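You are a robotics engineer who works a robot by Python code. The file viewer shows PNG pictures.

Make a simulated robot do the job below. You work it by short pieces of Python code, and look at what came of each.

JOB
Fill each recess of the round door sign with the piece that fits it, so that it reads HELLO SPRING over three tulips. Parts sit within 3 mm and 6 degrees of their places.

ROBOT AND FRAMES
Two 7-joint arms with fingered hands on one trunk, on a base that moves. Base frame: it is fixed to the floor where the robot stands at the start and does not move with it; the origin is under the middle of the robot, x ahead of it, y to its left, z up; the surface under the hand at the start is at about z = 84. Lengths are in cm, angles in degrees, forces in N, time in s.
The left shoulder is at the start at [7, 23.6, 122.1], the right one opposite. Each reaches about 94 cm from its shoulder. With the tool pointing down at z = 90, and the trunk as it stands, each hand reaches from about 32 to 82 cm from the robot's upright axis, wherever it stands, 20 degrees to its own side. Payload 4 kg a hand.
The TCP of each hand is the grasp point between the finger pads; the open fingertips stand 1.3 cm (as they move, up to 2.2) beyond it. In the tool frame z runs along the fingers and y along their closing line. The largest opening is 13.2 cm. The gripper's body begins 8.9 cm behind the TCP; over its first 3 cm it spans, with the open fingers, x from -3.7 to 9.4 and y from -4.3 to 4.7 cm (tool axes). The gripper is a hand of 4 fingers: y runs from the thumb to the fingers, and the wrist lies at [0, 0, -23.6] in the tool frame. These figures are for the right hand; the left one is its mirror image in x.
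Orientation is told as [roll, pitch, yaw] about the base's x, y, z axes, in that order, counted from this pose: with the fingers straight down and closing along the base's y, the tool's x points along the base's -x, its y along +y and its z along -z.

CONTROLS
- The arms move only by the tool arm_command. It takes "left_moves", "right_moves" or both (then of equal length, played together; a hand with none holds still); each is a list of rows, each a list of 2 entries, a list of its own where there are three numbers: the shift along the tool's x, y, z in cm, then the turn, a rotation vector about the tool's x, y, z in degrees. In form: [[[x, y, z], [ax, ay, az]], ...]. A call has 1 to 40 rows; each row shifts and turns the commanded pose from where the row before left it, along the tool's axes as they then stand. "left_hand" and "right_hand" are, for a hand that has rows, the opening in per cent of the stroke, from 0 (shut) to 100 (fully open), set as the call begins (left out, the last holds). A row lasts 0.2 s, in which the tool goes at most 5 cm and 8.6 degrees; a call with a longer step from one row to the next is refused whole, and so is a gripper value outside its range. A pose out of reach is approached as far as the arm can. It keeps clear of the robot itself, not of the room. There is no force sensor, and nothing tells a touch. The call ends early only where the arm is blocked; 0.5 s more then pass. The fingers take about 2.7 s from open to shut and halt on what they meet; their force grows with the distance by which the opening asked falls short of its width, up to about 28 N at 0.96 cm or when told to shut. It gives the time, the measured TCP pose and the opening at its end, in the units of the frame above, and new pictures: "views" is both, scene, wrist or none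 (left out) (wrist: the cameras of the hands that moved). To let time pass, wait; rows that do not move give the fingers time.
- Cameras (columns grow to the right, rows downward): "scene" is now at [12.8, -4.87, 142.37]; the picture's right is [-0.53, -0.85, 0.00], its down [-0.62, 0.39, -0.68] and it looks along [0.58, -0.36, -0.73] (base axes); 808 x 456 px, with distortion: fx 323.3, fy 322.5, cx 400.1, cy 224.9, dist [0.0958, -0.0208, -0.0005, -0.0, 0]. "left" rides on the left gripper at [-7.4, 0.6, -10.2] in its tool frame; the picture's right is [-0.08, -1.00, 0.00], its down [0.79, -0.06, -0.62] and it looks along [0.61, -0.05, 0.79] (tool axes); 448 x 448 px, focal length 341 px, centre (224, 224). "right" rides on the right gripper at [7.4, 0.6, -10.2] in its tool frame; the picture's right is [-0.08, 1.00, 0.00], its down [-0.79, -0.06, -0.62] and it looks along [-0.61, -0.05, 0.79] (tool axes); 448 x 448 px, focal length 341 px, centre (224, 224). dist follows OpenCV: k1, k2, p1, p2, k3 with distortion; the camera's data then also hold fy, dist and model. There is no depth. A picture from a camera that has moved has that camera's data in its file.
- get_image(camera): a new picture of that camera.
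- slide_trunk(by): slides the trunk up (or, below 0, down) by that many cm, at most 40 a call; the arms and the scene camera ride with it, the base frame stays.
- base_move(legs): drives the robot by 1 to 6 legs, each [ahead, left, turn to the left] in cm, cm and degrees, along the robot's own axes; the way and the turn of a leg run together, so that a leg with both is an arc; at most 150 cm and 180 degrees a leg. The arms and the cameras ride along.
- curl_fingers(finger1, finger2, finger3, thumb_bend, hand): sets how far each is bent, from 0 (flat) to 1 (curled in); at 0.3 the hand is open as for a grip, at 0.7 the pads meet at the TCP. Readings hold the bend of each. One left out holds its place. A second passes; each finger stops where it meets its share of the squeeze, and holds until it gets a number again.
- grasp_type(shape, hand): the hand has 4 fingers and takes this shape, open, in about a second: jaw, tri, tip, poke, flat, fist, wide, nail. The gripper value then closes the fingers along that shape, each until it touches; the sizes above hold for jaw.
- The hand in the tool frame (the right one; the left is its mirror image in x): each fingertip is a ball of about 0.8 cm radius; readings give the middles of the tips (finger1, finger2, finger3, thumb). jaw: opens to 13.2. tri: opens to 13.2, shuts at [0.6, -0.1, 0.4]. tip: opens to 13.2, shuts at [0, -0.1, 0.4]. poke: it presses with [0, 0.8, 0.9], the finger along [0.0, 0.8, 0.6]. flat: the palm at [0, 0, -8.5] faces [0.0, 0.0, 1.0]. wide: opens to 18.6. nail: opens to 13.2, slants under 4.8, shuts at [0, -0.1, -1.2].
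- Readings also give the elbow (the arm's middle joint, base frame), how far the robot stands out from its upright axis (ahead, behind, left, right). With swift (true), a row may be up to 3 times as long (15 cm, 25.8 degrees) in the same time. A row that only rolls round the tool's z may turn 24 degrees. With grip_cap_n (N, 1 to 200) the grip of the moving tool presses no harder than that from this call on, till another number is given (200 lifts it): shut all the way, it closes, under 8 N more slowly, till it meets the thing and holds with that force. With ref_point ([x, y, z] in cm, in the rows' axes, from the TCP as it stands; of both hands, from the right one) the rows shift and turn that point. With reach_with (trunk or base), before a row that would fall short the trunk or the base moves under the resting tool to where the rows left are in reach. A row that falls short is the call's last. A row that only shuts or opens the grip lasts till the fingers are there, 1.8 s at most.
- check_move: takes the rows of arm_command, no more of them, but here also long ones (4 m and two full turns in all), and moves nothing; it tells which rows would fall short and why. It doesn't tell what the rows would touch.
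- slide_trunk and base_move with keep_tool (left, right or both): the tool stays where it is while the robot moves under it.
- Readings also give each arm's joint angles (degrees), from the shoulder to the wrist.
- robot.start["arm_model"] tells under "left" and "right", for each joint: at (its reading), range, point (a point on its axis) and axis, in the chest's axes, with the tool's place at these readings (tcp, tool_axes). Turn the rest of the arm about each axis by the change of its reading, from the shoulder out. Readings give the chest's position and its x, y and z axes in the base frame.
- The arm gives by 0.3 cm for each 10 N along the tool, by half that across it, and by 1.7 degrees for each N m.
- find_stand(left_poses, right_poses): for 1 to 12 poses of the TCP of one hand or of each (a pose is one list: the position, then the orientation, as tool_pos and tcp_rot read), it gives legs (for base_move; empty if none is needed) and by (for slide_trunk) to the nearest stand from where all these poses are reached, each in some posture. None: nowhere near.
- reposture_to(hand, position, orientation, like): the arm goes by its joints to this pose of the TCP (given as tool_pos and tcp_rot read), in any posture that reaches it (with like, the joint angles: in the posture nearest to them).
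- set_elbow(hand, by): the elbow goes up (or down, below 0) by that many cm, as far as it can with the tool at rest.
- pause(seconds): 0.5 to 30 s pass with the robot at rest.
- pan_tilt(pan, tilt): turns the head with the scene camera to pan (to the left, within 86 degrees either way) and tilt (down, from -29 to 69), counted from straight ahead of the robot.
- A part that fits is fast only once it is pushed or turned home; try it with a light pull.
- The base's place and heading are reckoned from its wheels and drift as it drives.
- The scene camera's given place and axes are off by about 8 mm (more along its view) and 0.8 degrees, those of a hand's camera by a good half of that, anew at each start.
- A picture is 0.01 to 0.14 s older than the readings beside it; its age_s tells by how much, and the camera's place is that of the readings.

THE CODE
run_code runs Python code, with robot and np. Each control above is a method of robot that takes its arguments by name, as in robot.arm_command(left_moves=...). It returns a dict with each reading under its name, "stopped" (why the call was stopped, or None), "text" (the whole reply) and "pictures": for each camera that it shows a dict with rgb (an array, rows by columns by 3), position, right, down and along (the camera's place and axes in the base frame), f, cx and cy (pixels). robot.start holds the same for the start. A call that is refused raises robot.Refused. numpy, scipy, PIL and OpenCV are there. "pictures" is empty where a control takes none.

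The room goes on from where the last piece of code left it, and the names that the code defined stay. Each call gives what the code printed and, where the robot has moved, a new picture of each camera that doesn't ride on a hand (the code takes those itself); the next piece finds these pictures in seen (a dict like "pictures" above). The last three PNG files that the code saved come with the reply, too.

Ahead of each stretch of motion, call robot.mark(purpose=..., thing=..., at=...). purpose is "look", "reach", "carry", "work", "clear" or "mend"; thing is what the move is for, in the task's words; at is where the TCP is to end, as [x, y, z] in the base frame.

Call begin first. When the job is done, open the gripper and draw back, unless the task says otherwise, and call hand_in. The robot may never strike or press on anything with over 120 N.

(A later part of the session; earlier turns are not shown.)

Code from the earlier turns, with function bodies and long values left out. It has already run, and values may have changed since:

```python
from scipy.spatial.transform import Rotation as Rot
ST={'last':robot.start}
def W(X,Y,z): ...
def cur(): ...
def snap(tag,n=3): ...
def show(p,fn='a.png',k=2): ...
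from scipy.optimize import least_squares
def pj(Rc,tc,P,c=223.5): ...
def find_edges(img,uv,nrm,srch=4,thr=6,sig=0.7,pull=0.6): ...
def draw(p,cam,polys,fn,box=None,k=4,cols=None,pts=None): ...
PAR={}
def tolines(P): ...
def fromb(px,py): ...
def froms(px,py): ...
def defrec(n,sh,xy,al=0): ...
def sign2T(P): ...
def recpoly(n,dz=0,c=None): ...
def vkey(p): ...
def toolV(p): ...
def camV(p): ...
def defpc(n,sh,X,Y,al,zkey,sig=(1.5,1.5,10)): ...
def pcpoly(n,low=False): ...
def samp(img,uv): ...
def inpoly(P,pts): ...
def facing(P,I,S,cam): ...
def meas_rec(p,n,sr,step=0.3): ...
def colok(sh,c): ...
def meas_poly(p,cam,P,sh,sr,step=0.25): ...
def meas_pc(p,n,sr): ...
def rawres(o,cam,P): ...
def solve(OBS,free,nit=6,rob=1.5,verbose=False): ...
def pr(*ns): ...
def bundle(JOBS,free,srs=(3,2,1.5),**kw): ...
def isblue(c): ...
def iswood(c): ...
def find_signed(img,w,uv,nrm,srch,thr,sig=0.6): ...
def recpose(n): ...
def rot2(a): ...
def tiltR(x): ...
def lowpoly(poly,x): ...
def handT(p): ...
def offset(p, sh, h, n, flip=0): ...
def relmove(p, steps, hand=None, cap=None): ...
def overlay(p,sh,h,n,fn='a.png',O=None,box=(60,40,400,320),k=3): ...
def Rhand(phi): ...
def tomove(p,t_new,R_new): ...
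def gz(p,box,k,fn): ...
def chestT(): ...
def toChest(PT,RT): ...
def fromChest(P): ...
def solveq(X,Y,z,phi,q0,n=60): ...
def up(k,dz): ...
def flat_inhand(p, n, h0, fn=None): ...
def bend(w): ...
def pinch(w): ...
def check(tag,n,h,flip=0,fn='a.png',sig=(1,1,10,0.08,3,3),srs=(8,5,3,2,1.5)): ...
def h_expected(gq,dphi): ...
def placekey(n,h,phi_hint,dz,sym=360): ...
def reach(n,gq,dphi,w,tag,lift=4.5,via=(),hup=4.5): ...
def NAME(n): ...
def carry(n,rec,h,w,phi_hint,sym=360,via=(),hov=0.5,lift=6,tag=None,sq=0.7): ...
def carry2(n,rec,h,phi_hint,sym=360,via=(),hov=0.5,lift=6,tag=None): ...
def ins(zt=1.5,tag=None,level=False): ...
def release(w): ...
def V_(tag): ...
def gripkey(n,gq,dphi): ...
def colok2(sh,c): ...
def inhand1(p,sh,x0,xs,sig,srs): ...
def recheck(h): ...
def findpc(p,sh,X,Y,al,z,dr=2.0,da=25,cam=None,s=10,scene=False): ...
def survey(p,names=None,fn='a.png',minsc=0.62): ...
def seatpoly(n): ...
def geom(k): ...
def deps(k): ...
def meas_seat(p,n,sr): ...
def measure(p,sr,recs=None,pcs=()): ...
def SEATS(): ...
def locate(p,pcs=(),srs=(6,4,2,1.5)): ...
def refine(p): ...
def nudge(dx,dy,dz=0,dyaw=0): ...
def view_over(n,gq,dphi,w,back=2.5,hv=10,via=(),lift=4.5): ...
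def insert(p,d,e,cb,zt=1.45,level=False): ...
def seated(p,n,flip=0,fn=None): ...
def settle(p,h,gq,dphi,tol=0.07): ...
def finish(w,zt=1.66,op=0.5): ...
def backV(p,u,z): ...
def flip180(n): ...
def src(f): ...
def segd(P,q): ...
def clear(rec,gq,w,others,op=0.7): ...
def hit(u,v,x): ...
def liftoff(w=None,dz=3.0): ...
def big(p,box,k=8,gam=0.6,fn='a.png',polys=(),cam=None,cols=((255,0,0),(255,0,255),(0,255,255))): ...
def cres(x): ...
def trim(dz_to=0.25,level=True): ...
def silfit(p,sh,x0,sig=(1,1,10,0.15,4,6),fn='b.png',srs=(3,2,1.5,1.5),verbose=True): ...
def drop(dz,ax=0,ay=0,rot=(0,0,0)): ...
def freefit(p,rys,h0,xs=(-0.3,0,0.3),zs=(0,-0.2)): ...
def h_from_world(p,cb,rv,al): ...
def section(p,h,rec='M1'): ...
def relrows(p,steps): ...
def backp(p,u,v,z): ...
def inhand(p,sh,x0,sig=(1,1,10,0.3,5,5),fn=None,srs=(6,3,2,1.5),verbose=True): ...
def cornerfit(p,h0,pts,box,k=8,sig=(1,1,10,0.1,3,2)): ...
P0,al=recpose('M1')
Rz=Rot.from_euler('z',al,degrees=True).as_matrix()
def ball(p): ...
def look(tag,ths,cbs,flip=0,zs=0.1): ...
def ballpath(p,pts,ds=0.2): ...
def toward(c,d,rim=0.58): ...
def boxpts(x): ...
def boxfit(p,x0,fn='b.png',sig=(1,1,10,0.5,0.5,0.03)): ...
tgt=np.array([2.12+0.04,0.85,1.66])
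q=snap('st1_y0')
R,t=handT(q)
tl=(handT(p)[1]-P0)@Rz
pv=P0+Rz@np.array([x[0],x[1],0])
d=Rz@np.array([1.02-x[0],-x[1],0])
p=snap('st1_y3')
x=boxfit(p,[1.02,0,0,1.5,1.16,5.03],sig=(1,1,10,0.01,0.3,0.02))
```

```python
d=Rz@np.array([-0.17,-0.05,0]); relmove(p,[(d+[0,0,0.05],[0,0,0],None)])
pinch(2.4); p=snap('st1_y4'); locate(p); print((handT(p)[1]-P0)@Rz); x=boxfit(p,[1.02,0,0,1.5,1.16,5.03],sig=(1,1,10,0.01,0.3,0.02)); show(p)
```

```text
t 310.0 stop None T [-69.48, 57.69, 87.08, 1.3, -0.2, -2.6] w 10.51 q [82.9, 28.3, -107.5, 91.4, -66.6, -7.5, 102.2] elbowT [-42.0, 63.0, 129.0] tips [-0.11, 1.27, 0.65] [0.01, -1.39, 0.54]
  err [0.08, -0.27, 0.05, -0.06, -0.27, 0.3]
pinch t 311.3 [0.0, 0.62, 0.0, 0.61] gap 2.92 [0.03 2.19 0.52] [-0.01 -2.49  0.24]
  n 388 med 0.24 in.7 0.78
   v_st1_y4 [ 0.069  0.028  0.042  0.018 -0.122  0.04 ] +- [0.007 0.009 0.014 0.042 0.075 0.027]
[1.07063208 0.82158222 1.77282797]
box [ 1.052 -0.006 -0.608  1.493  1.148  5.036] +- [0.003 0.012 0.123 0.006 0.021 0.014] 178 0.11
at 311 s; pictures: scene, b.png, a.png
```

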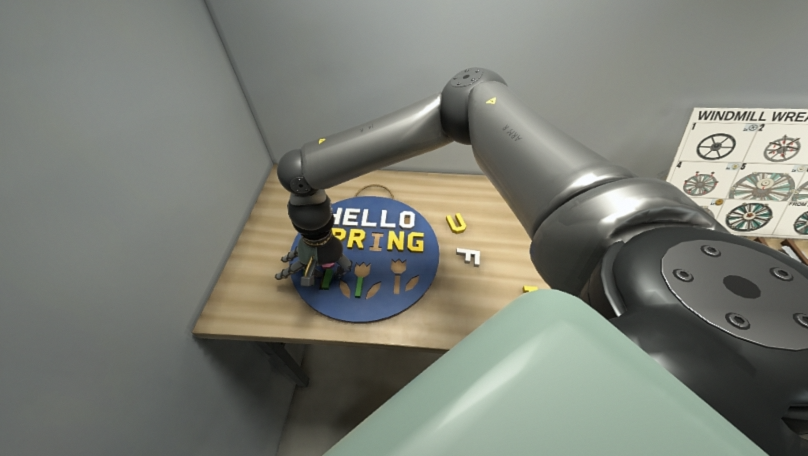

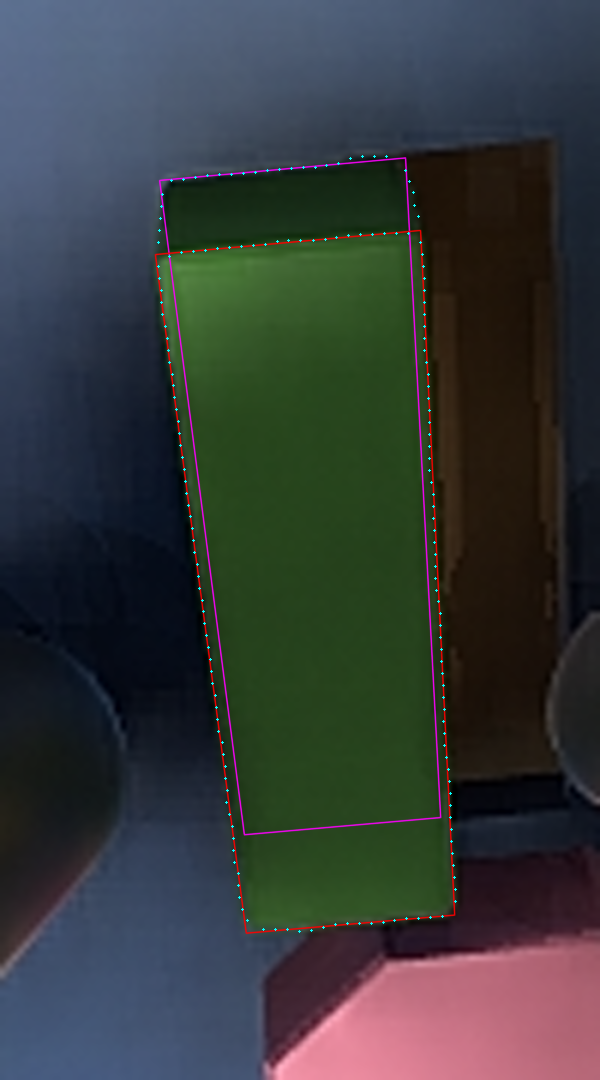

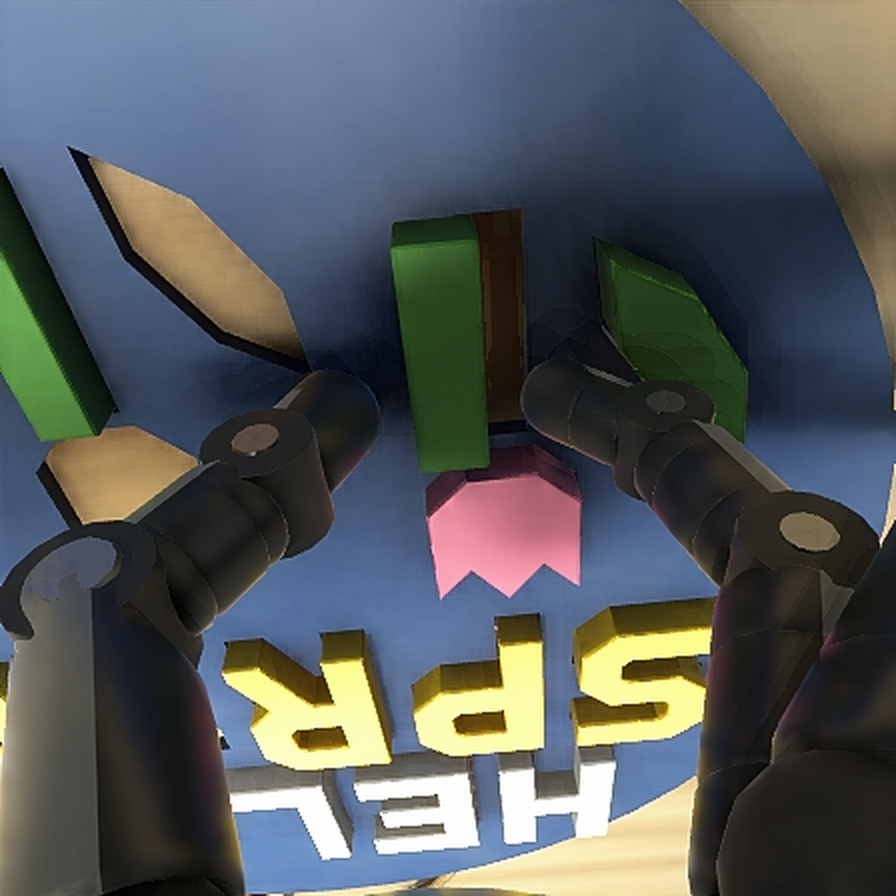

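```python
TIPN=np.array([0,2.2,0.54]); b=ball(p); print(b)
R,t=handT(p); pv=P0+Rz@b
d=Rz@np.array([0.10-b[0],0,2.15-b[2]])
robot.mark(purpose='mend',thing=NAME('st1'),at=W(*(ST['cmd'][:3]+d)).tolist())
relmove(p,[([0,0,0.6],[0,-1,0],pv),(d*[0.2,0.2,0]+[0,0,d[2]+0.15],[0,-2.5,0],pv),(d+[0,0,0.15],[0,-3.6,0],pv),(d,[0,-3.6,0],pv)])
p=snap('st1_y5'); locate(p); print('ball',ball(p).round(2),p['tips'][[1,3]],(handT(p)[1]-ST['cmd'][:3]).round(2)); x=boxfit(p,x,sig=(1,1,10,0.01,0.3,0.02))
```

```text
[-1.1512215   0.82724367  1.20131392]
t 312.4 stop None T [-68.23, 57.8, 88.32, 1.2, -0.3, 0.4] w 11.37 q [84.2, 28.0, -107.4, 92.0, -70.5, -6.0, 103.6] elbowT [-42.0, 63.0, 130.0] tips [0.03, 2.19, 0.52] [-0.04, -2.3, 0.28]
  err [0.11, -0.2, 0.21, -0.17, -0.45, -0.3]
  n 478 med 0.23 in.7 0.77
   v_st1_y5 [ 0.067 -0.026 -0.025 -0.038 -0.081  0.041] +- [0.008 0.007 0.013 0.04  0.064 0.025]
ball [0.17 0.82 2.2 ] [[ 0.03  2.19  0.52]
 [-0.04 -2.3   0.28]] [ 0.18 -0.2   0.15]
box [ 1.044 -0.007 -0.693  1.496  1.148  5.04 ] +- [0.005 0.013 0.167 0.006 0.025 0.015] 151 0.16
at 312 s; pictures: scene, b.png
```

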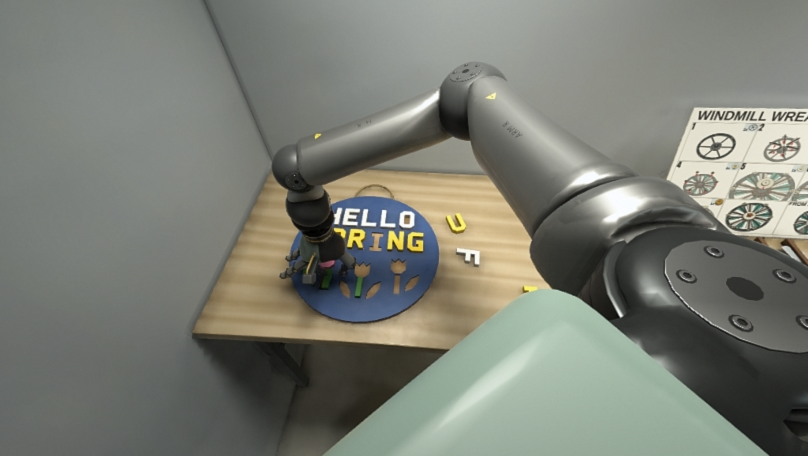

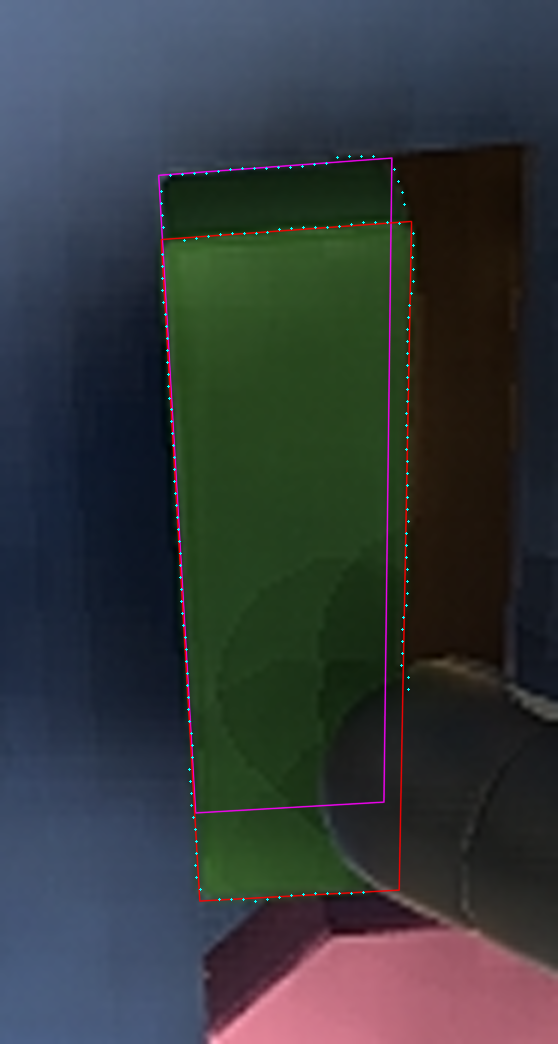

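```python
PAR['thick'][0]=1.47
def toward(c,d,rim=0.66): c=np.array(c,float); v=np.array([rim,0])-c; return c+d*v/np.linalg.norm(v)
pts=[(0.13,1.9),toward((0.1,1.89),0.17),toward((-0.073,1.818),0.2),toward((-0.148,1.777),0.2),toward((-0.337,1.653),0.2),toward((-0.575,1.47),0.2),toward((-0.65,1.405),0.2)]
st=ballpath(p,pts,ds=0.14); robot.mark(purpose='mend',thing=NAME('st1'),at=W(*(ST['cmd'][:3]+st[-1][0])).tolist())
relmove(p,st); p,h=look('st1_y6',(30,42,55,70,85),((0.0,0,0.2),(0.1,0,0.4),(-0.15,0,0.0)))
```

```text
t 314.7 stop None T [-69.04, 57.75, 87.34, 1.2, -0.3, 0.5] w 11.38 q [83.2, 26.5, -107.6, 89.6, -69.7, -6.2, 102.7] elbowT [-43.0, 63.0, 129.0] tips [0.03, 2.19, 0.52] [-0.04, -2.3, 0.28]
  err [-0.02, -0.23, 0.17, -0.17, -0.45, -0.2]
  n 425 med 0.21 in.7 0.78
   v_st1_y6 [ 0.041 -0.033 -0.061 -0.036 -0.09   0.052] +- [0.007 0.008 0.013 0.039 0.067 0.026]
ball [-0.59  0.81  1.21] tips [0.03 2.19 0.52] err [-0.02 -0.23  0.17 -0.17 -0.45 -0.2 ]
  silfit [ 0.4  -0.93 -1.54 -1.19  2.08 91.38] +- [0.01 0.02 0.82 0.05 0.26 0.9 ] n 120 of 133 med 0.12 inner None
  OFFSET [ 0.545 -0.069  0.73 ] rot [-1.1  90.88 -1.17]
[[ 1.96 -2.59  1.3 ]
 [ 1.94 -2.59  0.13]
 [ 2.07  2.37  0.13]
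 [ 2.08  2.37  1.3 ]
 [ 0.49 -2.55  1.32]
 [ 0.47 -2.55  0.15]
 [ 0.6   2.4   0.15]
 [ 0.62  2.4   1.32]]
at 315 s; pictures: scene, b.png, a.png
```

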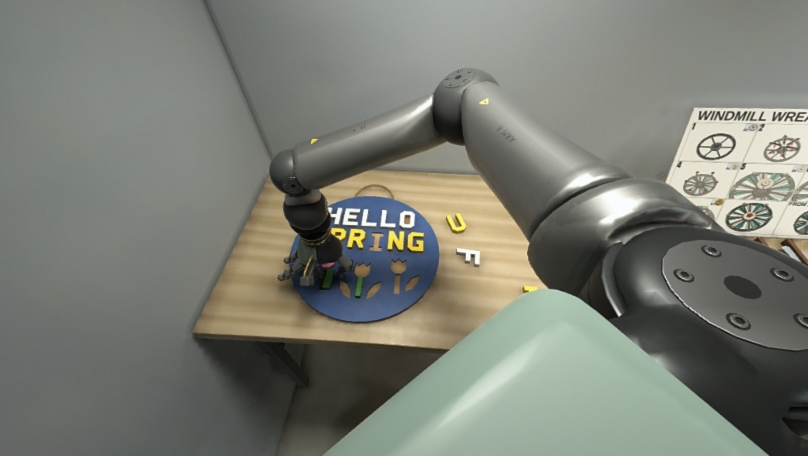

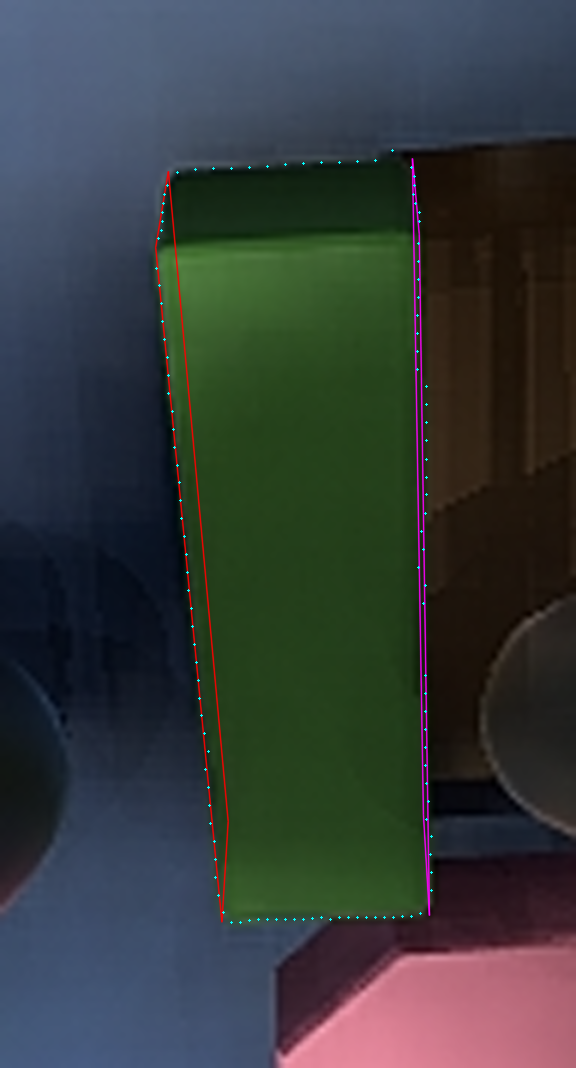

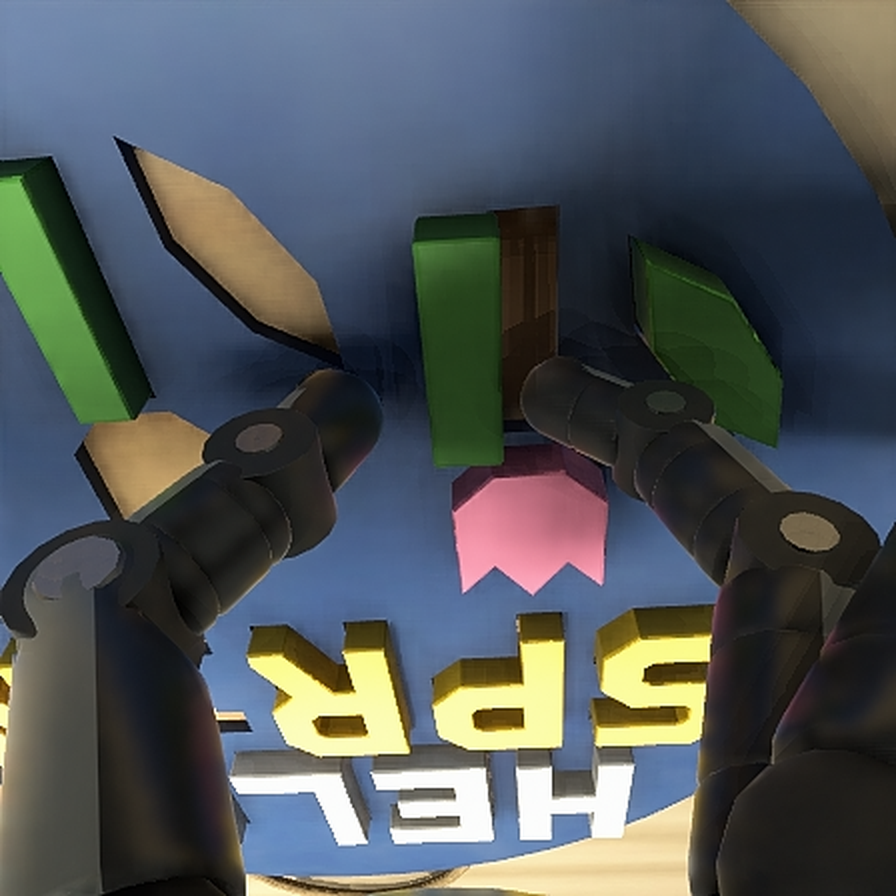

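```python
x=boxfit(p,[1.28,0,-1,1.5,1.16,5.03],sig=(1,1,10,0.01,0.3,0.02))
q=V_('st1_y4'); big(q,(215,95,275,125),k=16,gam=0.45,fn='a.png',polys=[recpoly('M1')],cam=camV(q)); big(p,(215,95,290,125),k=16,gam=0.45,fn='b.png',polys=[recpoly('M1')],cam=camV(p)); big(p,(215,195,290,245),k=16,gam=0.45,fn='c.png',polys=[recpoly('M1')],cam=camV(p))
```

```text
box [ 1.291 -0.004 -1.512  1.494  1.158  5.032] +- [0.004 0.011 0.136 0.006 0.021 0.014] 172 0.14
at 315 s; pictures: a.png, b.png, c.png
```

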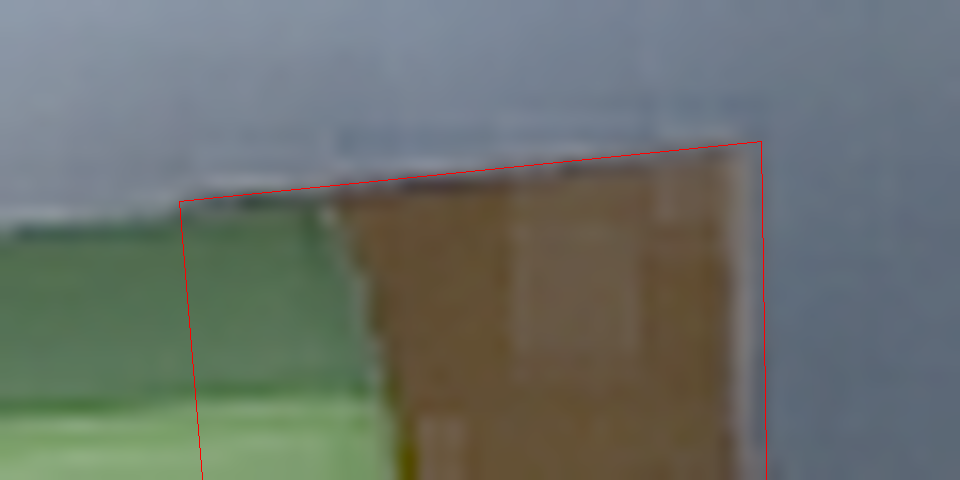

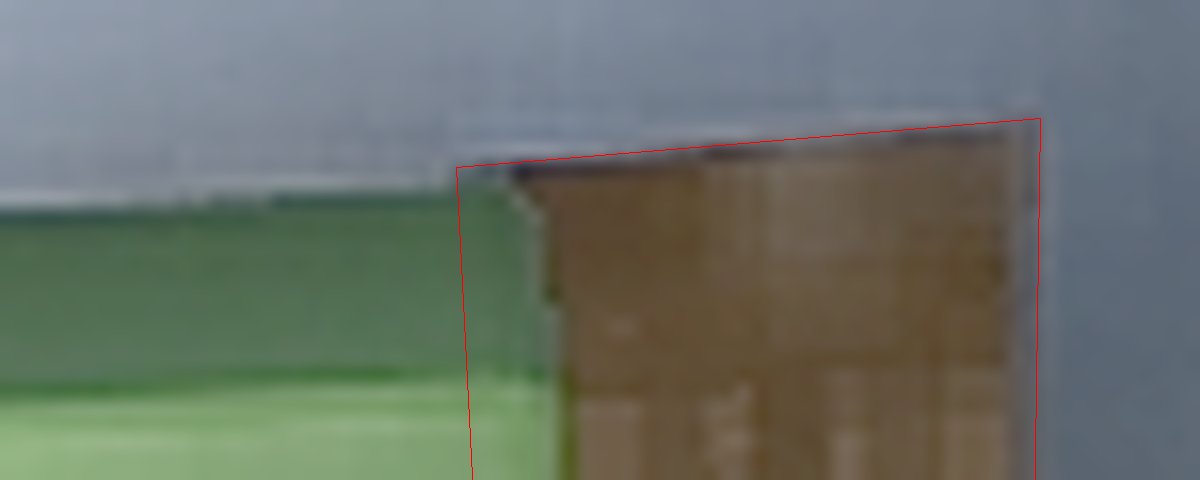

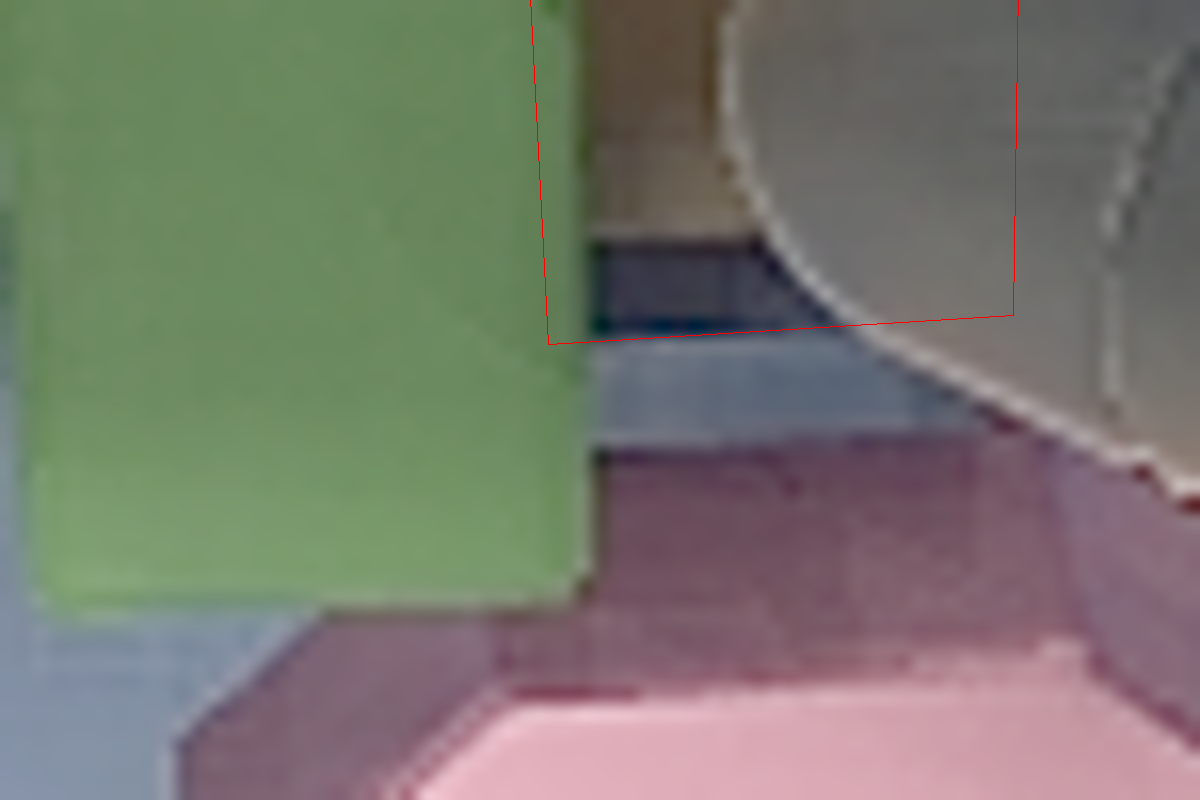

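```python
R,t=handT(p); tl=(t-P0)@Rz; print(tl); d=Rz@(np.array([1.29+0.1,0.85,1.68])-tl)
robot.mark(purpose='mend',thing=NAME('st1'),at=W(*(P0+Rz@[1.05,0.9,1.7])).tolist())
relmove(p,[(d*[1,1,0.3],[0,2,-0.7],None),(d,[0,3.2,-1.3],None)])
pinch(1.5-0.55); p=snap('st1_y7'); locate(p); tl=(handT(p)[1]-P0)@Rz; print(tl); x=boxfit(p,x,sig=(1,1,10,0.01,0.02,0.02))
pv=P0+Rz@np.array([x[0],x[1],0]); d=Rz@np.array([0.95-x[0],0.04-x[1],0])
relmove(p,[(d*0.1+[0,0,0.18],[0,0,0],pv),(d*0.6+[0,0,0.22],[0,0,-x[2]*0.6],pv),(d+[0,0,0.2],[0,0,-x[2]],pv),(d+[0,0,0.08],[0,0,-x[2]],pv)])
p=snap('st1_y8'); locate(p); print((handT(p)[1]-P0)@Rz); x=boxfit(p,[1.0,0,0,1.5,1.16,5.03],sig=(1,1,10,0.01,0.3,0.02)); big(p,(205,95,280,125),k=16,gam=0.45,fn='a.png',polys=[recpoly('M1')],cam=camV(p))
```

```text
[1.6075573  0.80678222 1.89655474]
t 315.6 stop None T [-69.29, 57.91, 86.92, 0.4, 0.0, -2.4] w 11.38 q [82.4, 28.7, -107.0, 91.4, -67.1, -7.8, 102.8] elbowT [-42.0, 63.0, 129.0] tips [-0.08, 2.11, 0.5] [-0.04, -2.3, 0.28]
  err [-0.05, -0.1, -0.03, 0.34, -0.11, 0.09]
pinch t 316.9 [0.0, 0.66, 0.0, 0.68] gap 0.95 [0.01 1.36 0.5 ] [ 0.07 -1.35  0.37]
  n 396 med 0.25 in.7 0.8
   v_st1_y7 [ 0.094 -0.059  0.039  0.037 -0.133  0.037] +- [0.007 0.008 0.013 0.04  0.071 0.026]
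[1.37064063 0.85230781 1.66786729]
box [ 1.236 -0.005 -1.705  1.49   1.152  5.036] +- [0.004 0.009 0.135 0.006 0.014 0.013] 160 0.13
t 317.7 stop None T [-69.49, 57.85, 87.17, 1.7, 0.1, -2.3] w 10.59 q [82.6, 28.2, -107.0, 90.8, -67.2, -7.2, 101.3] elbowT [-42.0, 63.0, 129.0] tips [0.01, 1.36, 0.5] [0.07, -1.35, 0.37]
  err [0.06, -0.21, 0.14, -0.06, -0.0, 0.19]
  n 391 med 0.24 in.7 0.77
   v_st1_y8 [ 0.028 -0.023 -0.041  0.095 -0.113  0.038] +- [0.007 0.008 0.013 0.04  0.069 0.026]
[1.07275827 0.92615673 1.73621555]
box [ 0.968  0.099 -0.308  1.498  1.168  5.052] +- [0.004 0.012 0.138 0.006 0.022 0.015] 159 0.15
at 318 s; pictures: scene, b.png, a.png
```

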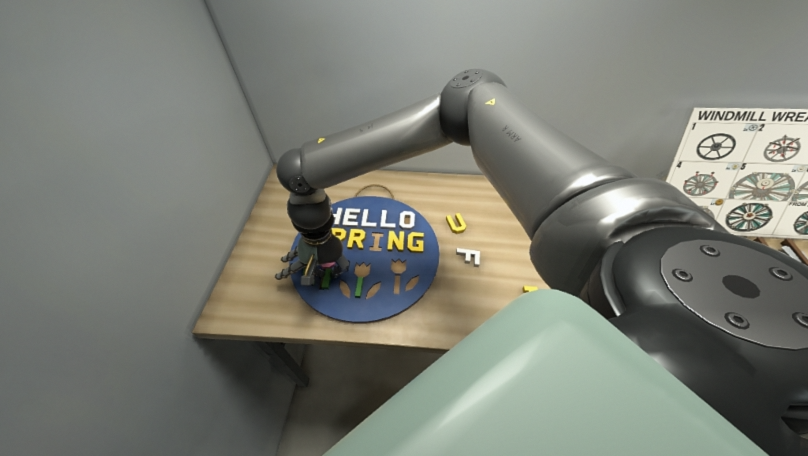

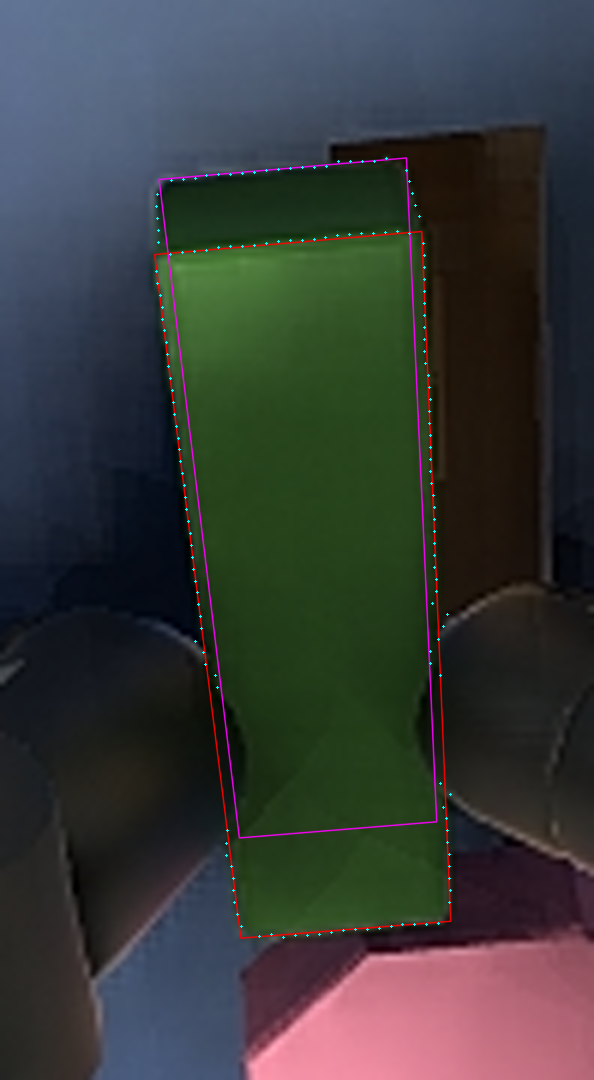

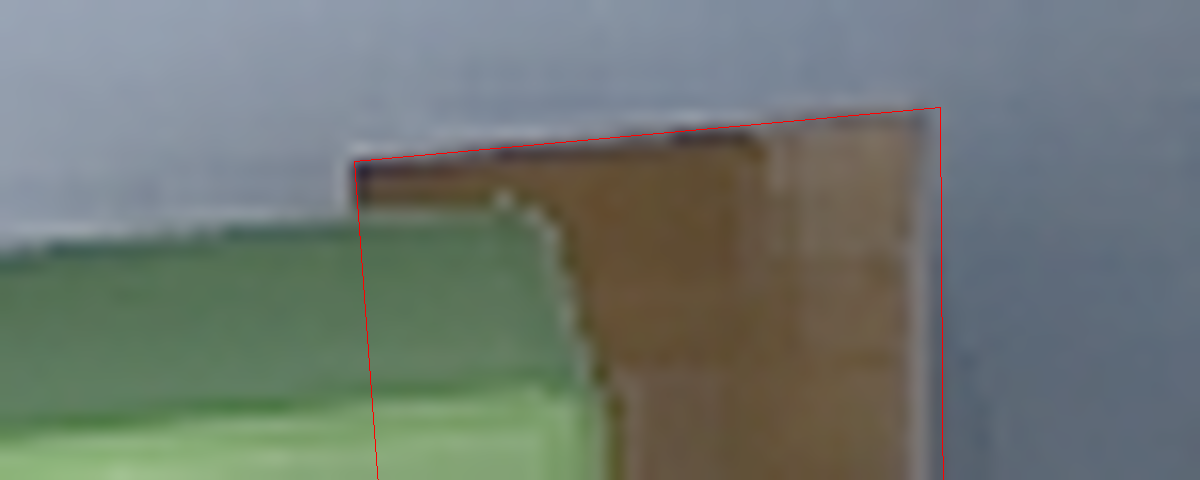

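```python
pv=P0+Rz@np.array([0.66,0.9,0]); dy=Rz@np.array([0,-1,0])
relmove(p,[(dy*0.02+[0,0,-0.05],[0,-3,0],pv),(dy*0.05+[0,0,-0.07],[0,-6,0],pv),(dy*0.08+[0,0,-0.07],[0,-9,0],pv)])
p,h=look('st1_y9',(70,80,88),((0.2,0,0.5),(0.1,0,0.45),(0.25,0,0.6))); big(p,(205,95,280,125),k=16,gam=0.45,fn='c.png',polys=[recpoly('M1')],cam=camV(p))
```

```text
t 318.8 stop None T [-69.8, 57.83, 87.12, 1.7, 0.2, 6.5] w 10.59 q [85.0, 19.2, -111.3, 81.4, -72.9, 0.2, 102.2] elbowT [-47.0, 61.0, 130.0] tips [0.01, 1.36, 0.5] [0.07, -1.35, 0.37]
  err [0.02, -0.15, 0.11, -0.04, -0.17, -0.0]
  n 402 med 0.24 in.7 0.75
   v_st1_y9 [ 0.006 -0.11  -0.056 -0.046 -0.078  0.004] +- [0.006 0.009 0.015 0.039 0.073 0.028]
ball [-1.37  0.76  0.86] tips [0.01 1.36 0.5 ] err [ 0.02 -0.15  0.11 -0.04 -0.17 -0.  ]
  silfit [ 0.65 -0.82  5.83 -1.22 -0.32 92.47] +- [0.01 0.03 1.81 0.08 0.46 0.79] n 108 of 146 med 0.16 inner None
  OFFSET [ 0.08  -0.057  0.542] rot [ 1.5  85.91  4.65]
[[ 1.54 -2.56  1.01]
 [ 1.62 -2.45 -0.15]
 [ 1.55  2.48  0.3 ]
 [ 1.47  2.37  1.46]
 [ 0.07 -2.57  0.9 ]
 [ 0.16 -2.46 -0.26]
 [ 0.08  2.47  0.2 ]
 [-0.    2.36  1.36]]
at 319 s; pictures: scene, b.png, a.png, c.png
```

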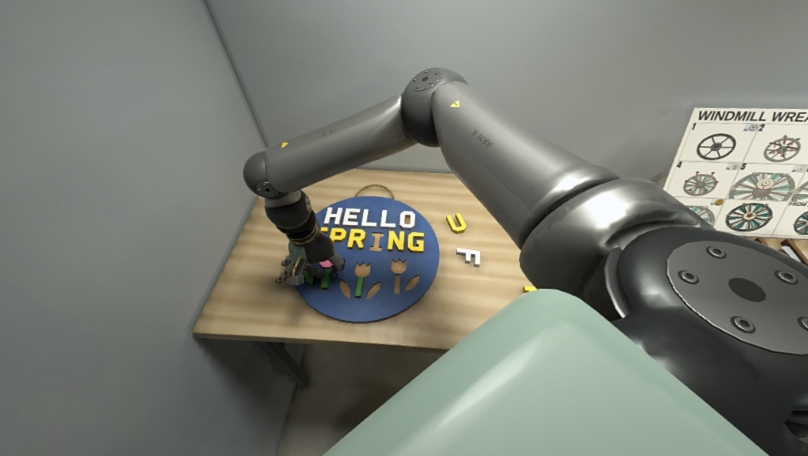

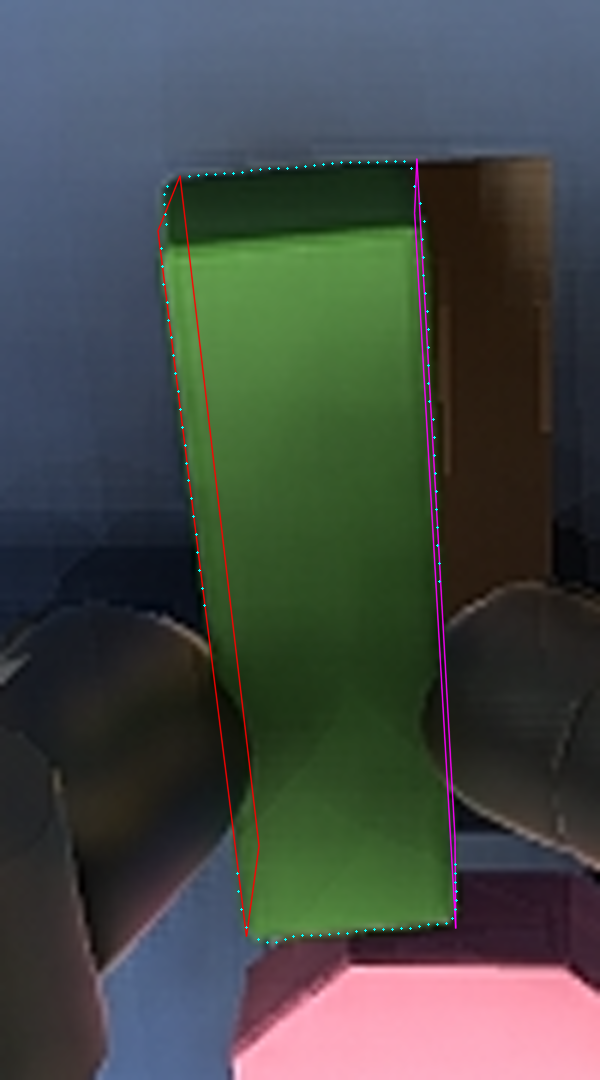

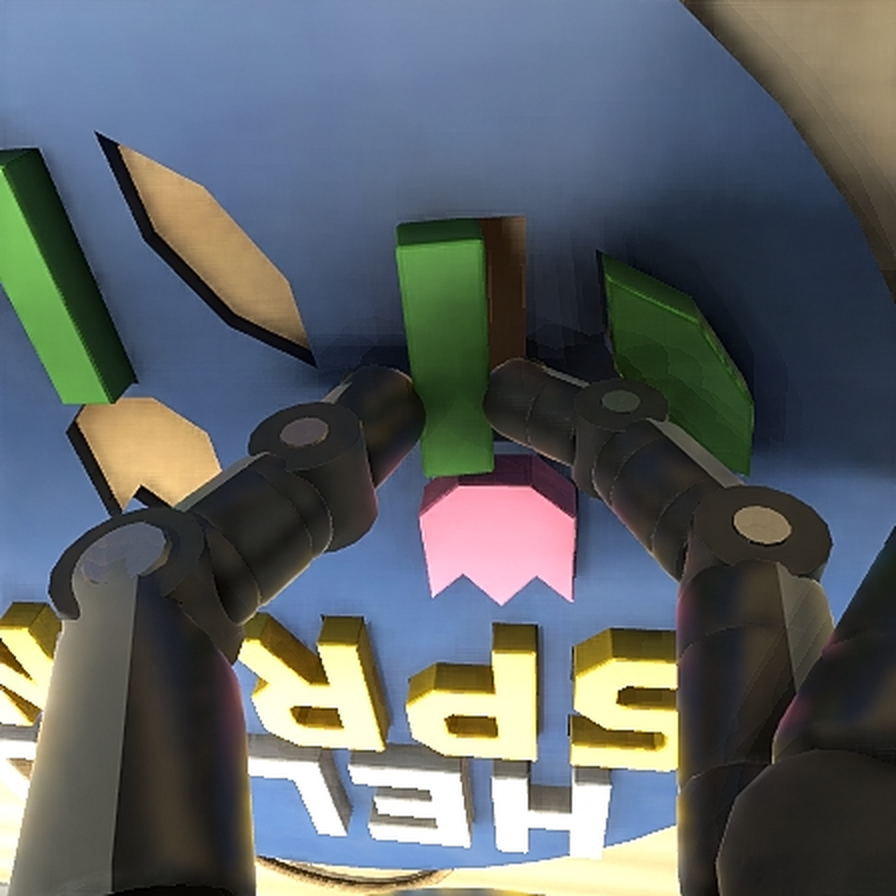

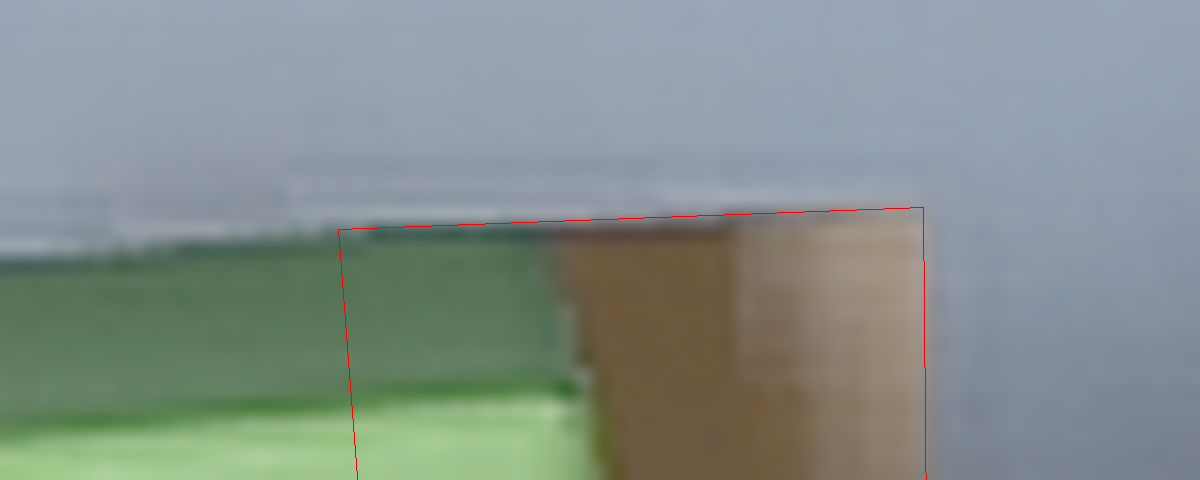

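```python
relmove(p,[(dy*-0.05+[0,0,0.0],[0,5.5,0],pv)])
pinch(2.4); p=snap('st1_x1'); locate(p); x=boxfit(p,[0.95,0,0,1.5,1.16,5.03],sig=(1,1,10,0.01,0.3,0.02)); big(p,(205,95,280,125),k=16,gam=0.45,fn='a.png',polys=[recpoly('M1')],cam=camV(p)); print(ball(p),ST['cmd'])
```

```text
t 319.5 stop None T [-69.51, 57.82, 87.11, 1.7, -0.2, 1.0] w 10.59 q [84.5, 24.4, -110.2, 87.8, -68.3, -4.2, 102.8] elbowT [-44.0, 62.0, 130.0] tips [0.01, 1.36, 0.5] [0.07, -1.35, 0.37]
  err [0.15, -0.2, 0.12, -0.06, -0.41, -0.0]
pinch t 320.5 [0.0, 0.62, 0.0, 0.61] gap 2.8 [-0.03  2.2   0.47] [ 0.   -2.36  0.32]
  n 383 med 0.2 in.7 0.8
   v_st1_x1 [ 0.065 -0.013  0.047 -0.039 -0.052  0.021] +- [0.008 0.009 0.016 0.045 0.074 0.029]
box [ 0.966  0.038 -0.599  1.495  1.164  5.033] +- [0.004 0.011 0.123 0.006 0.02  0.014] 178 0.11
[-1.22238466  0.87526678  0.99479502] [-69.65681889  58.02385116  86.98770083   1.7603886    0.21006039   1.00406273]
at 321 s; pictures: scene, b.png, a.png
```

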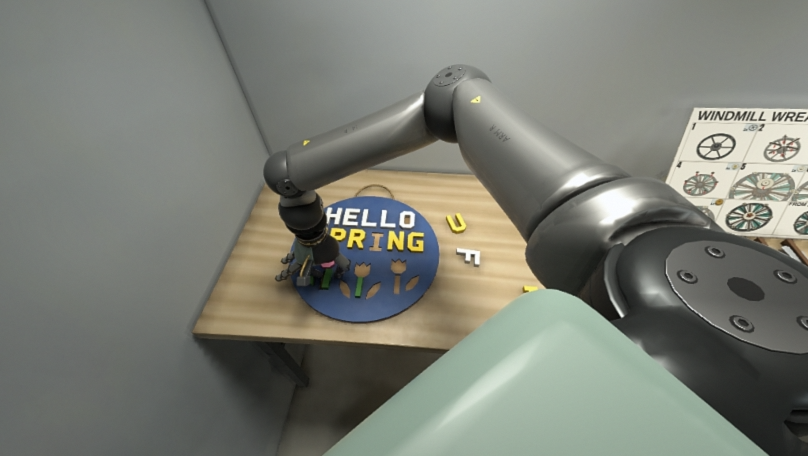

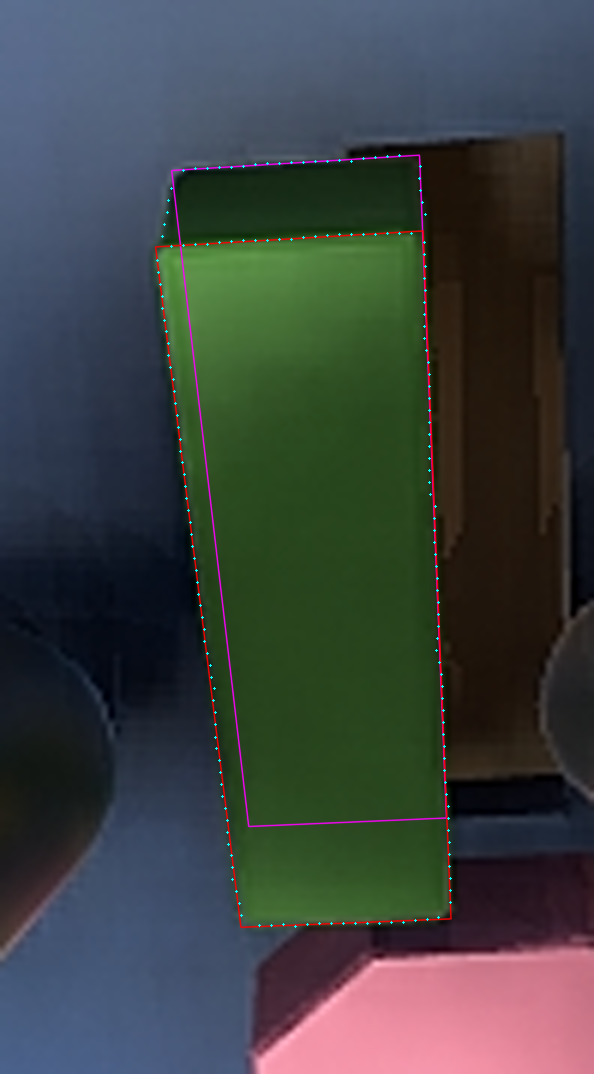

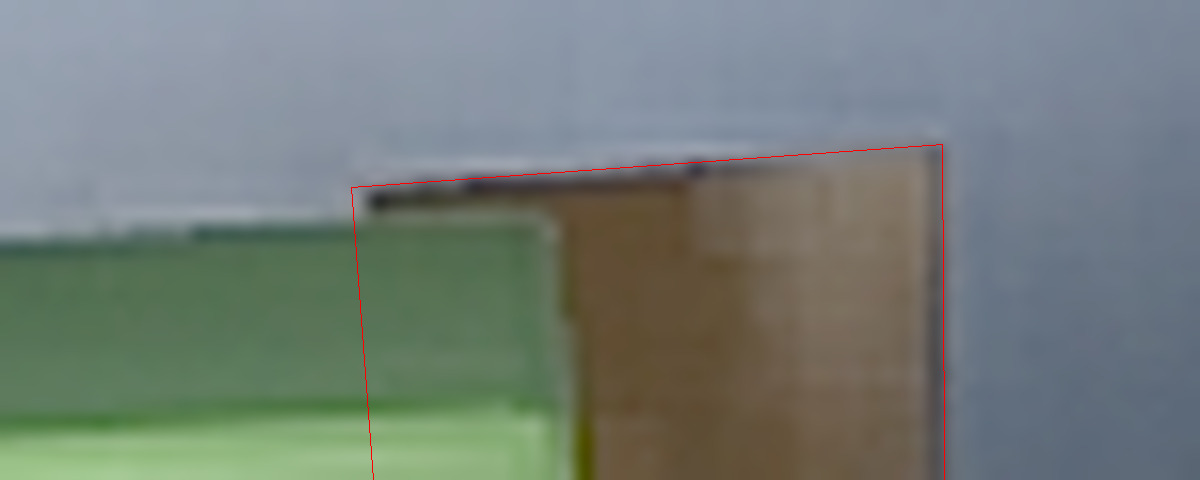

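```python
p=snap('st1_y0'); O=locate(p); print(ball(p).round(2), p['tips'], cur().round(2), ST['cmd'].round(2))
x=boxfit(p,[0.966,0.04,-0.6,1.5,1.17,5.0]); show(p)
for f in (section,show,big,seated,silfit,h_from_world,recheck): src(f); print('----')
```

```text
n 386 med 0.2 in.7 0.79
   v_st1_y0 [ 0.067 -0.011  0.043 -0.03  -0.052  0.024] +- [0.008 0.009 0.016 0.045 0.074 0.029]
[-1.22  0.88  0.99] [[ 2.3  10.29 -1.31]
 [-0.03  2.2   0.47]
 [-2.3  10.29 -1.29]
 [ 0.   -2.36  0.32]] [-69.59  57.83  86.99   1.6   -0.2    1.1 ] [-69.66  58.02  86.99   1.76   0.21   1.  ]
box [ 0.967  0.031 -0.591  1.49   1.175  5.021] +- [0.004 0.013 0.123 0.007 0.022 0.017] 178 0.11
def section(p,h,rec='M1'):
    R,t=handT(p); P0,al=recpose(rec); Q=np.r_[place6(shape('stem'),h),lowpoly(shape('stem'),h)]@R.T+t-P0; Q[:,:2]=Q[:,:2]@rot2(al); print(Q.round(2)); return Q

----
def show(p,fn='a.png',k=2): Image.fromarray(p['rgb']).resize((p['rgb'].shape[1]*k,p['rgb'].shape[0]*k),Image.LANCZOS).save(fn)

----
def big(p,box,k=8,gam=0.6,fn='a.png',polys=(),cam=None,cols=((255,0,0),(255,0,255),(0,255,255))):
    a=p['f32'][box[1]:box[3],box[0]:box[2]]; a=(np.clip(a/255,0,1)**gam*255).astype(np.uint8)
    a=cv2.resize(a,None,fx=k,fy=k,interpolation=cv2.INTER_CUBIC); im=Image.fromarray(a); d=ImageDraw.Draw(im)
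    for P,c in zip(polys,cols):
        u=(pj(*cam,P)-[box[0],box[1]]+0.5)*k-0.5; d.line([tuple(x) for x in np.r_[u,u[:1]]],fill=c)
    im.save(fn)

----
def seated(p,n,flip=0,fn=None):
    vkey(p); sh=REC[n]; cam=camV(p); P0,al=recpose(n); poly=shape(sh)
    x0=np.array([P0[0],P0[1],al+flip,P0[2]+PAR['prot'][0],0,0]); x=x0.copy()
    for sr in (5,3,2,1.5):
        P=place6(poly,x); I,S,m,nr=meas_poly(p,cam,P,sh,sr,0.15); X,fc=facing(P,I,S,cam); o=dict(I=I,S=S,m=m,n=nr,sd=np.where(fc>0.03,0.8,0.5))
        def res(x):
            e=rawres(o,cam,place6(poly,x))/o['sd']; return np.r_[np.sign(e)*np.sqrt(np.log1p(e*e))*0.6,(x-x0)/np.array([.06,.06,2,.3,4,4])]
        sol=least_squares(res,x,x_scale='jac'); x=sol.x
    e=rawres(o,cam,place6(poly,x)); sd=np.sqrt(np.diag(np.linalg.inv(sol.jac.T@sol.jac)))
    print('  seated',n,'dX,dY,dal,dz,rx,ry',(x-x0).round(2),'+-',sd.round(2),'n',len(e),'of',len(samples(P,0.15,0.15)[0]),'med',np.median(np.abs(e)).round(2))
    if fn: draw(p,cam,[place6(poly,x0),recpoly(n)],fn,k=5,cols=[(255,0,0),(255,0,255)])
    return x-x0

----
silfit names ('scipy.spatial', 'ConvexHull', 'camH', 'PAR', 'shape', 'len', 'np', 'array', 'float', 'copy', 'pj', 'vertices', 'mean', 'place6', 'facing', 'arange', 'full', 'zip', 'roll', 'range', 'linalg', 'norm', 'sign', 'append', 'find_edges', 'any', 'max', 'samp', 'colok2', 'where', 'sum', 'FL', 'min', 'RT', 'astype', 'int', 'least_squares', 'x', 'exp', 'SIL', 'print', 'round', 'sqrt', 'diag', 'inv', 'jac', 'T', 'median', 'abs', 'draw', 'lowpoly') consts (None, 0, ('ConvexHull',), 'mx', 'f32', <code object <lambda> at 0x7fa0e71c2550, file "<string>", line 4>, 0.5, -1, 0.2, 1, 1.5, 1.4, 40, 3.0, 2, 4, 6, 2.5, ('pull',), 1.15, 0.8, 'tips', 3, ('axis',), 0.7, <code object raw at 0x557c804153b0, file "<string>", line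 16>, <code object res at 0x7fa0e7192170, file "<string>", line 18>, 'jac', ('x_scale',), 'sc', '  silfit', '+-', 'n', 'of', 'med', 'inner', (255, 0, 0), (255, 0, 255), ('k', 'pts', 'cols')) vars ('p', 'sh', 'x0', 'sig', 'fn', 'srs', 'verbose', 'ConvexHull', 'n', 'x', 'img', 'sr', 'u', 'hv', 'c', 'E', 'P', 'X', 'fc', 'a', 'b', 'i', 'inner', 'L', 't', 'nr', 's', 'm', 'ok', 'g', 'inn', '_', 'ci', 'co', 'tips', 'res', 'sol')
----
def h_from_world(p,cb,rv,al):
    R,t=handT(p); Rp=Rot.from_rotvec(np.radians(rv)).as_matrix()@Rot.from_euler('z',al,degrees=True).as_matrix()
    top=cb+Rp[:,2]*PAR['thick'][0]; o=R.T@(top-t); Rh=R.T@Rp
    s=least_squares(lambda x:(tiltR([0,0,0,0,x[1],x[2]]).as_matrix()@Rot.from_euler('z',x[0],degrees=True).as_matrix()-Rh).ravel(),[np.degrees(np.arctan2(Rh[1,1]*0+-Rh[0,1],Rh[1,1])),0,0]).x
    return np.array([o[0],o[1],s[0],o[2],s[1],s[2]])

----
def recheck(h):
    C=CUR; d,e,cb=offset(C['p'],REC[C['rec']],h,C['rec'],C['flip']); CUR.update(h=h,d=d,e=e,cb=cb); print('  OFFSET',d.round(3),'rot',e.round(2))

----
at 321 s; pictures: b.png, a.png
```

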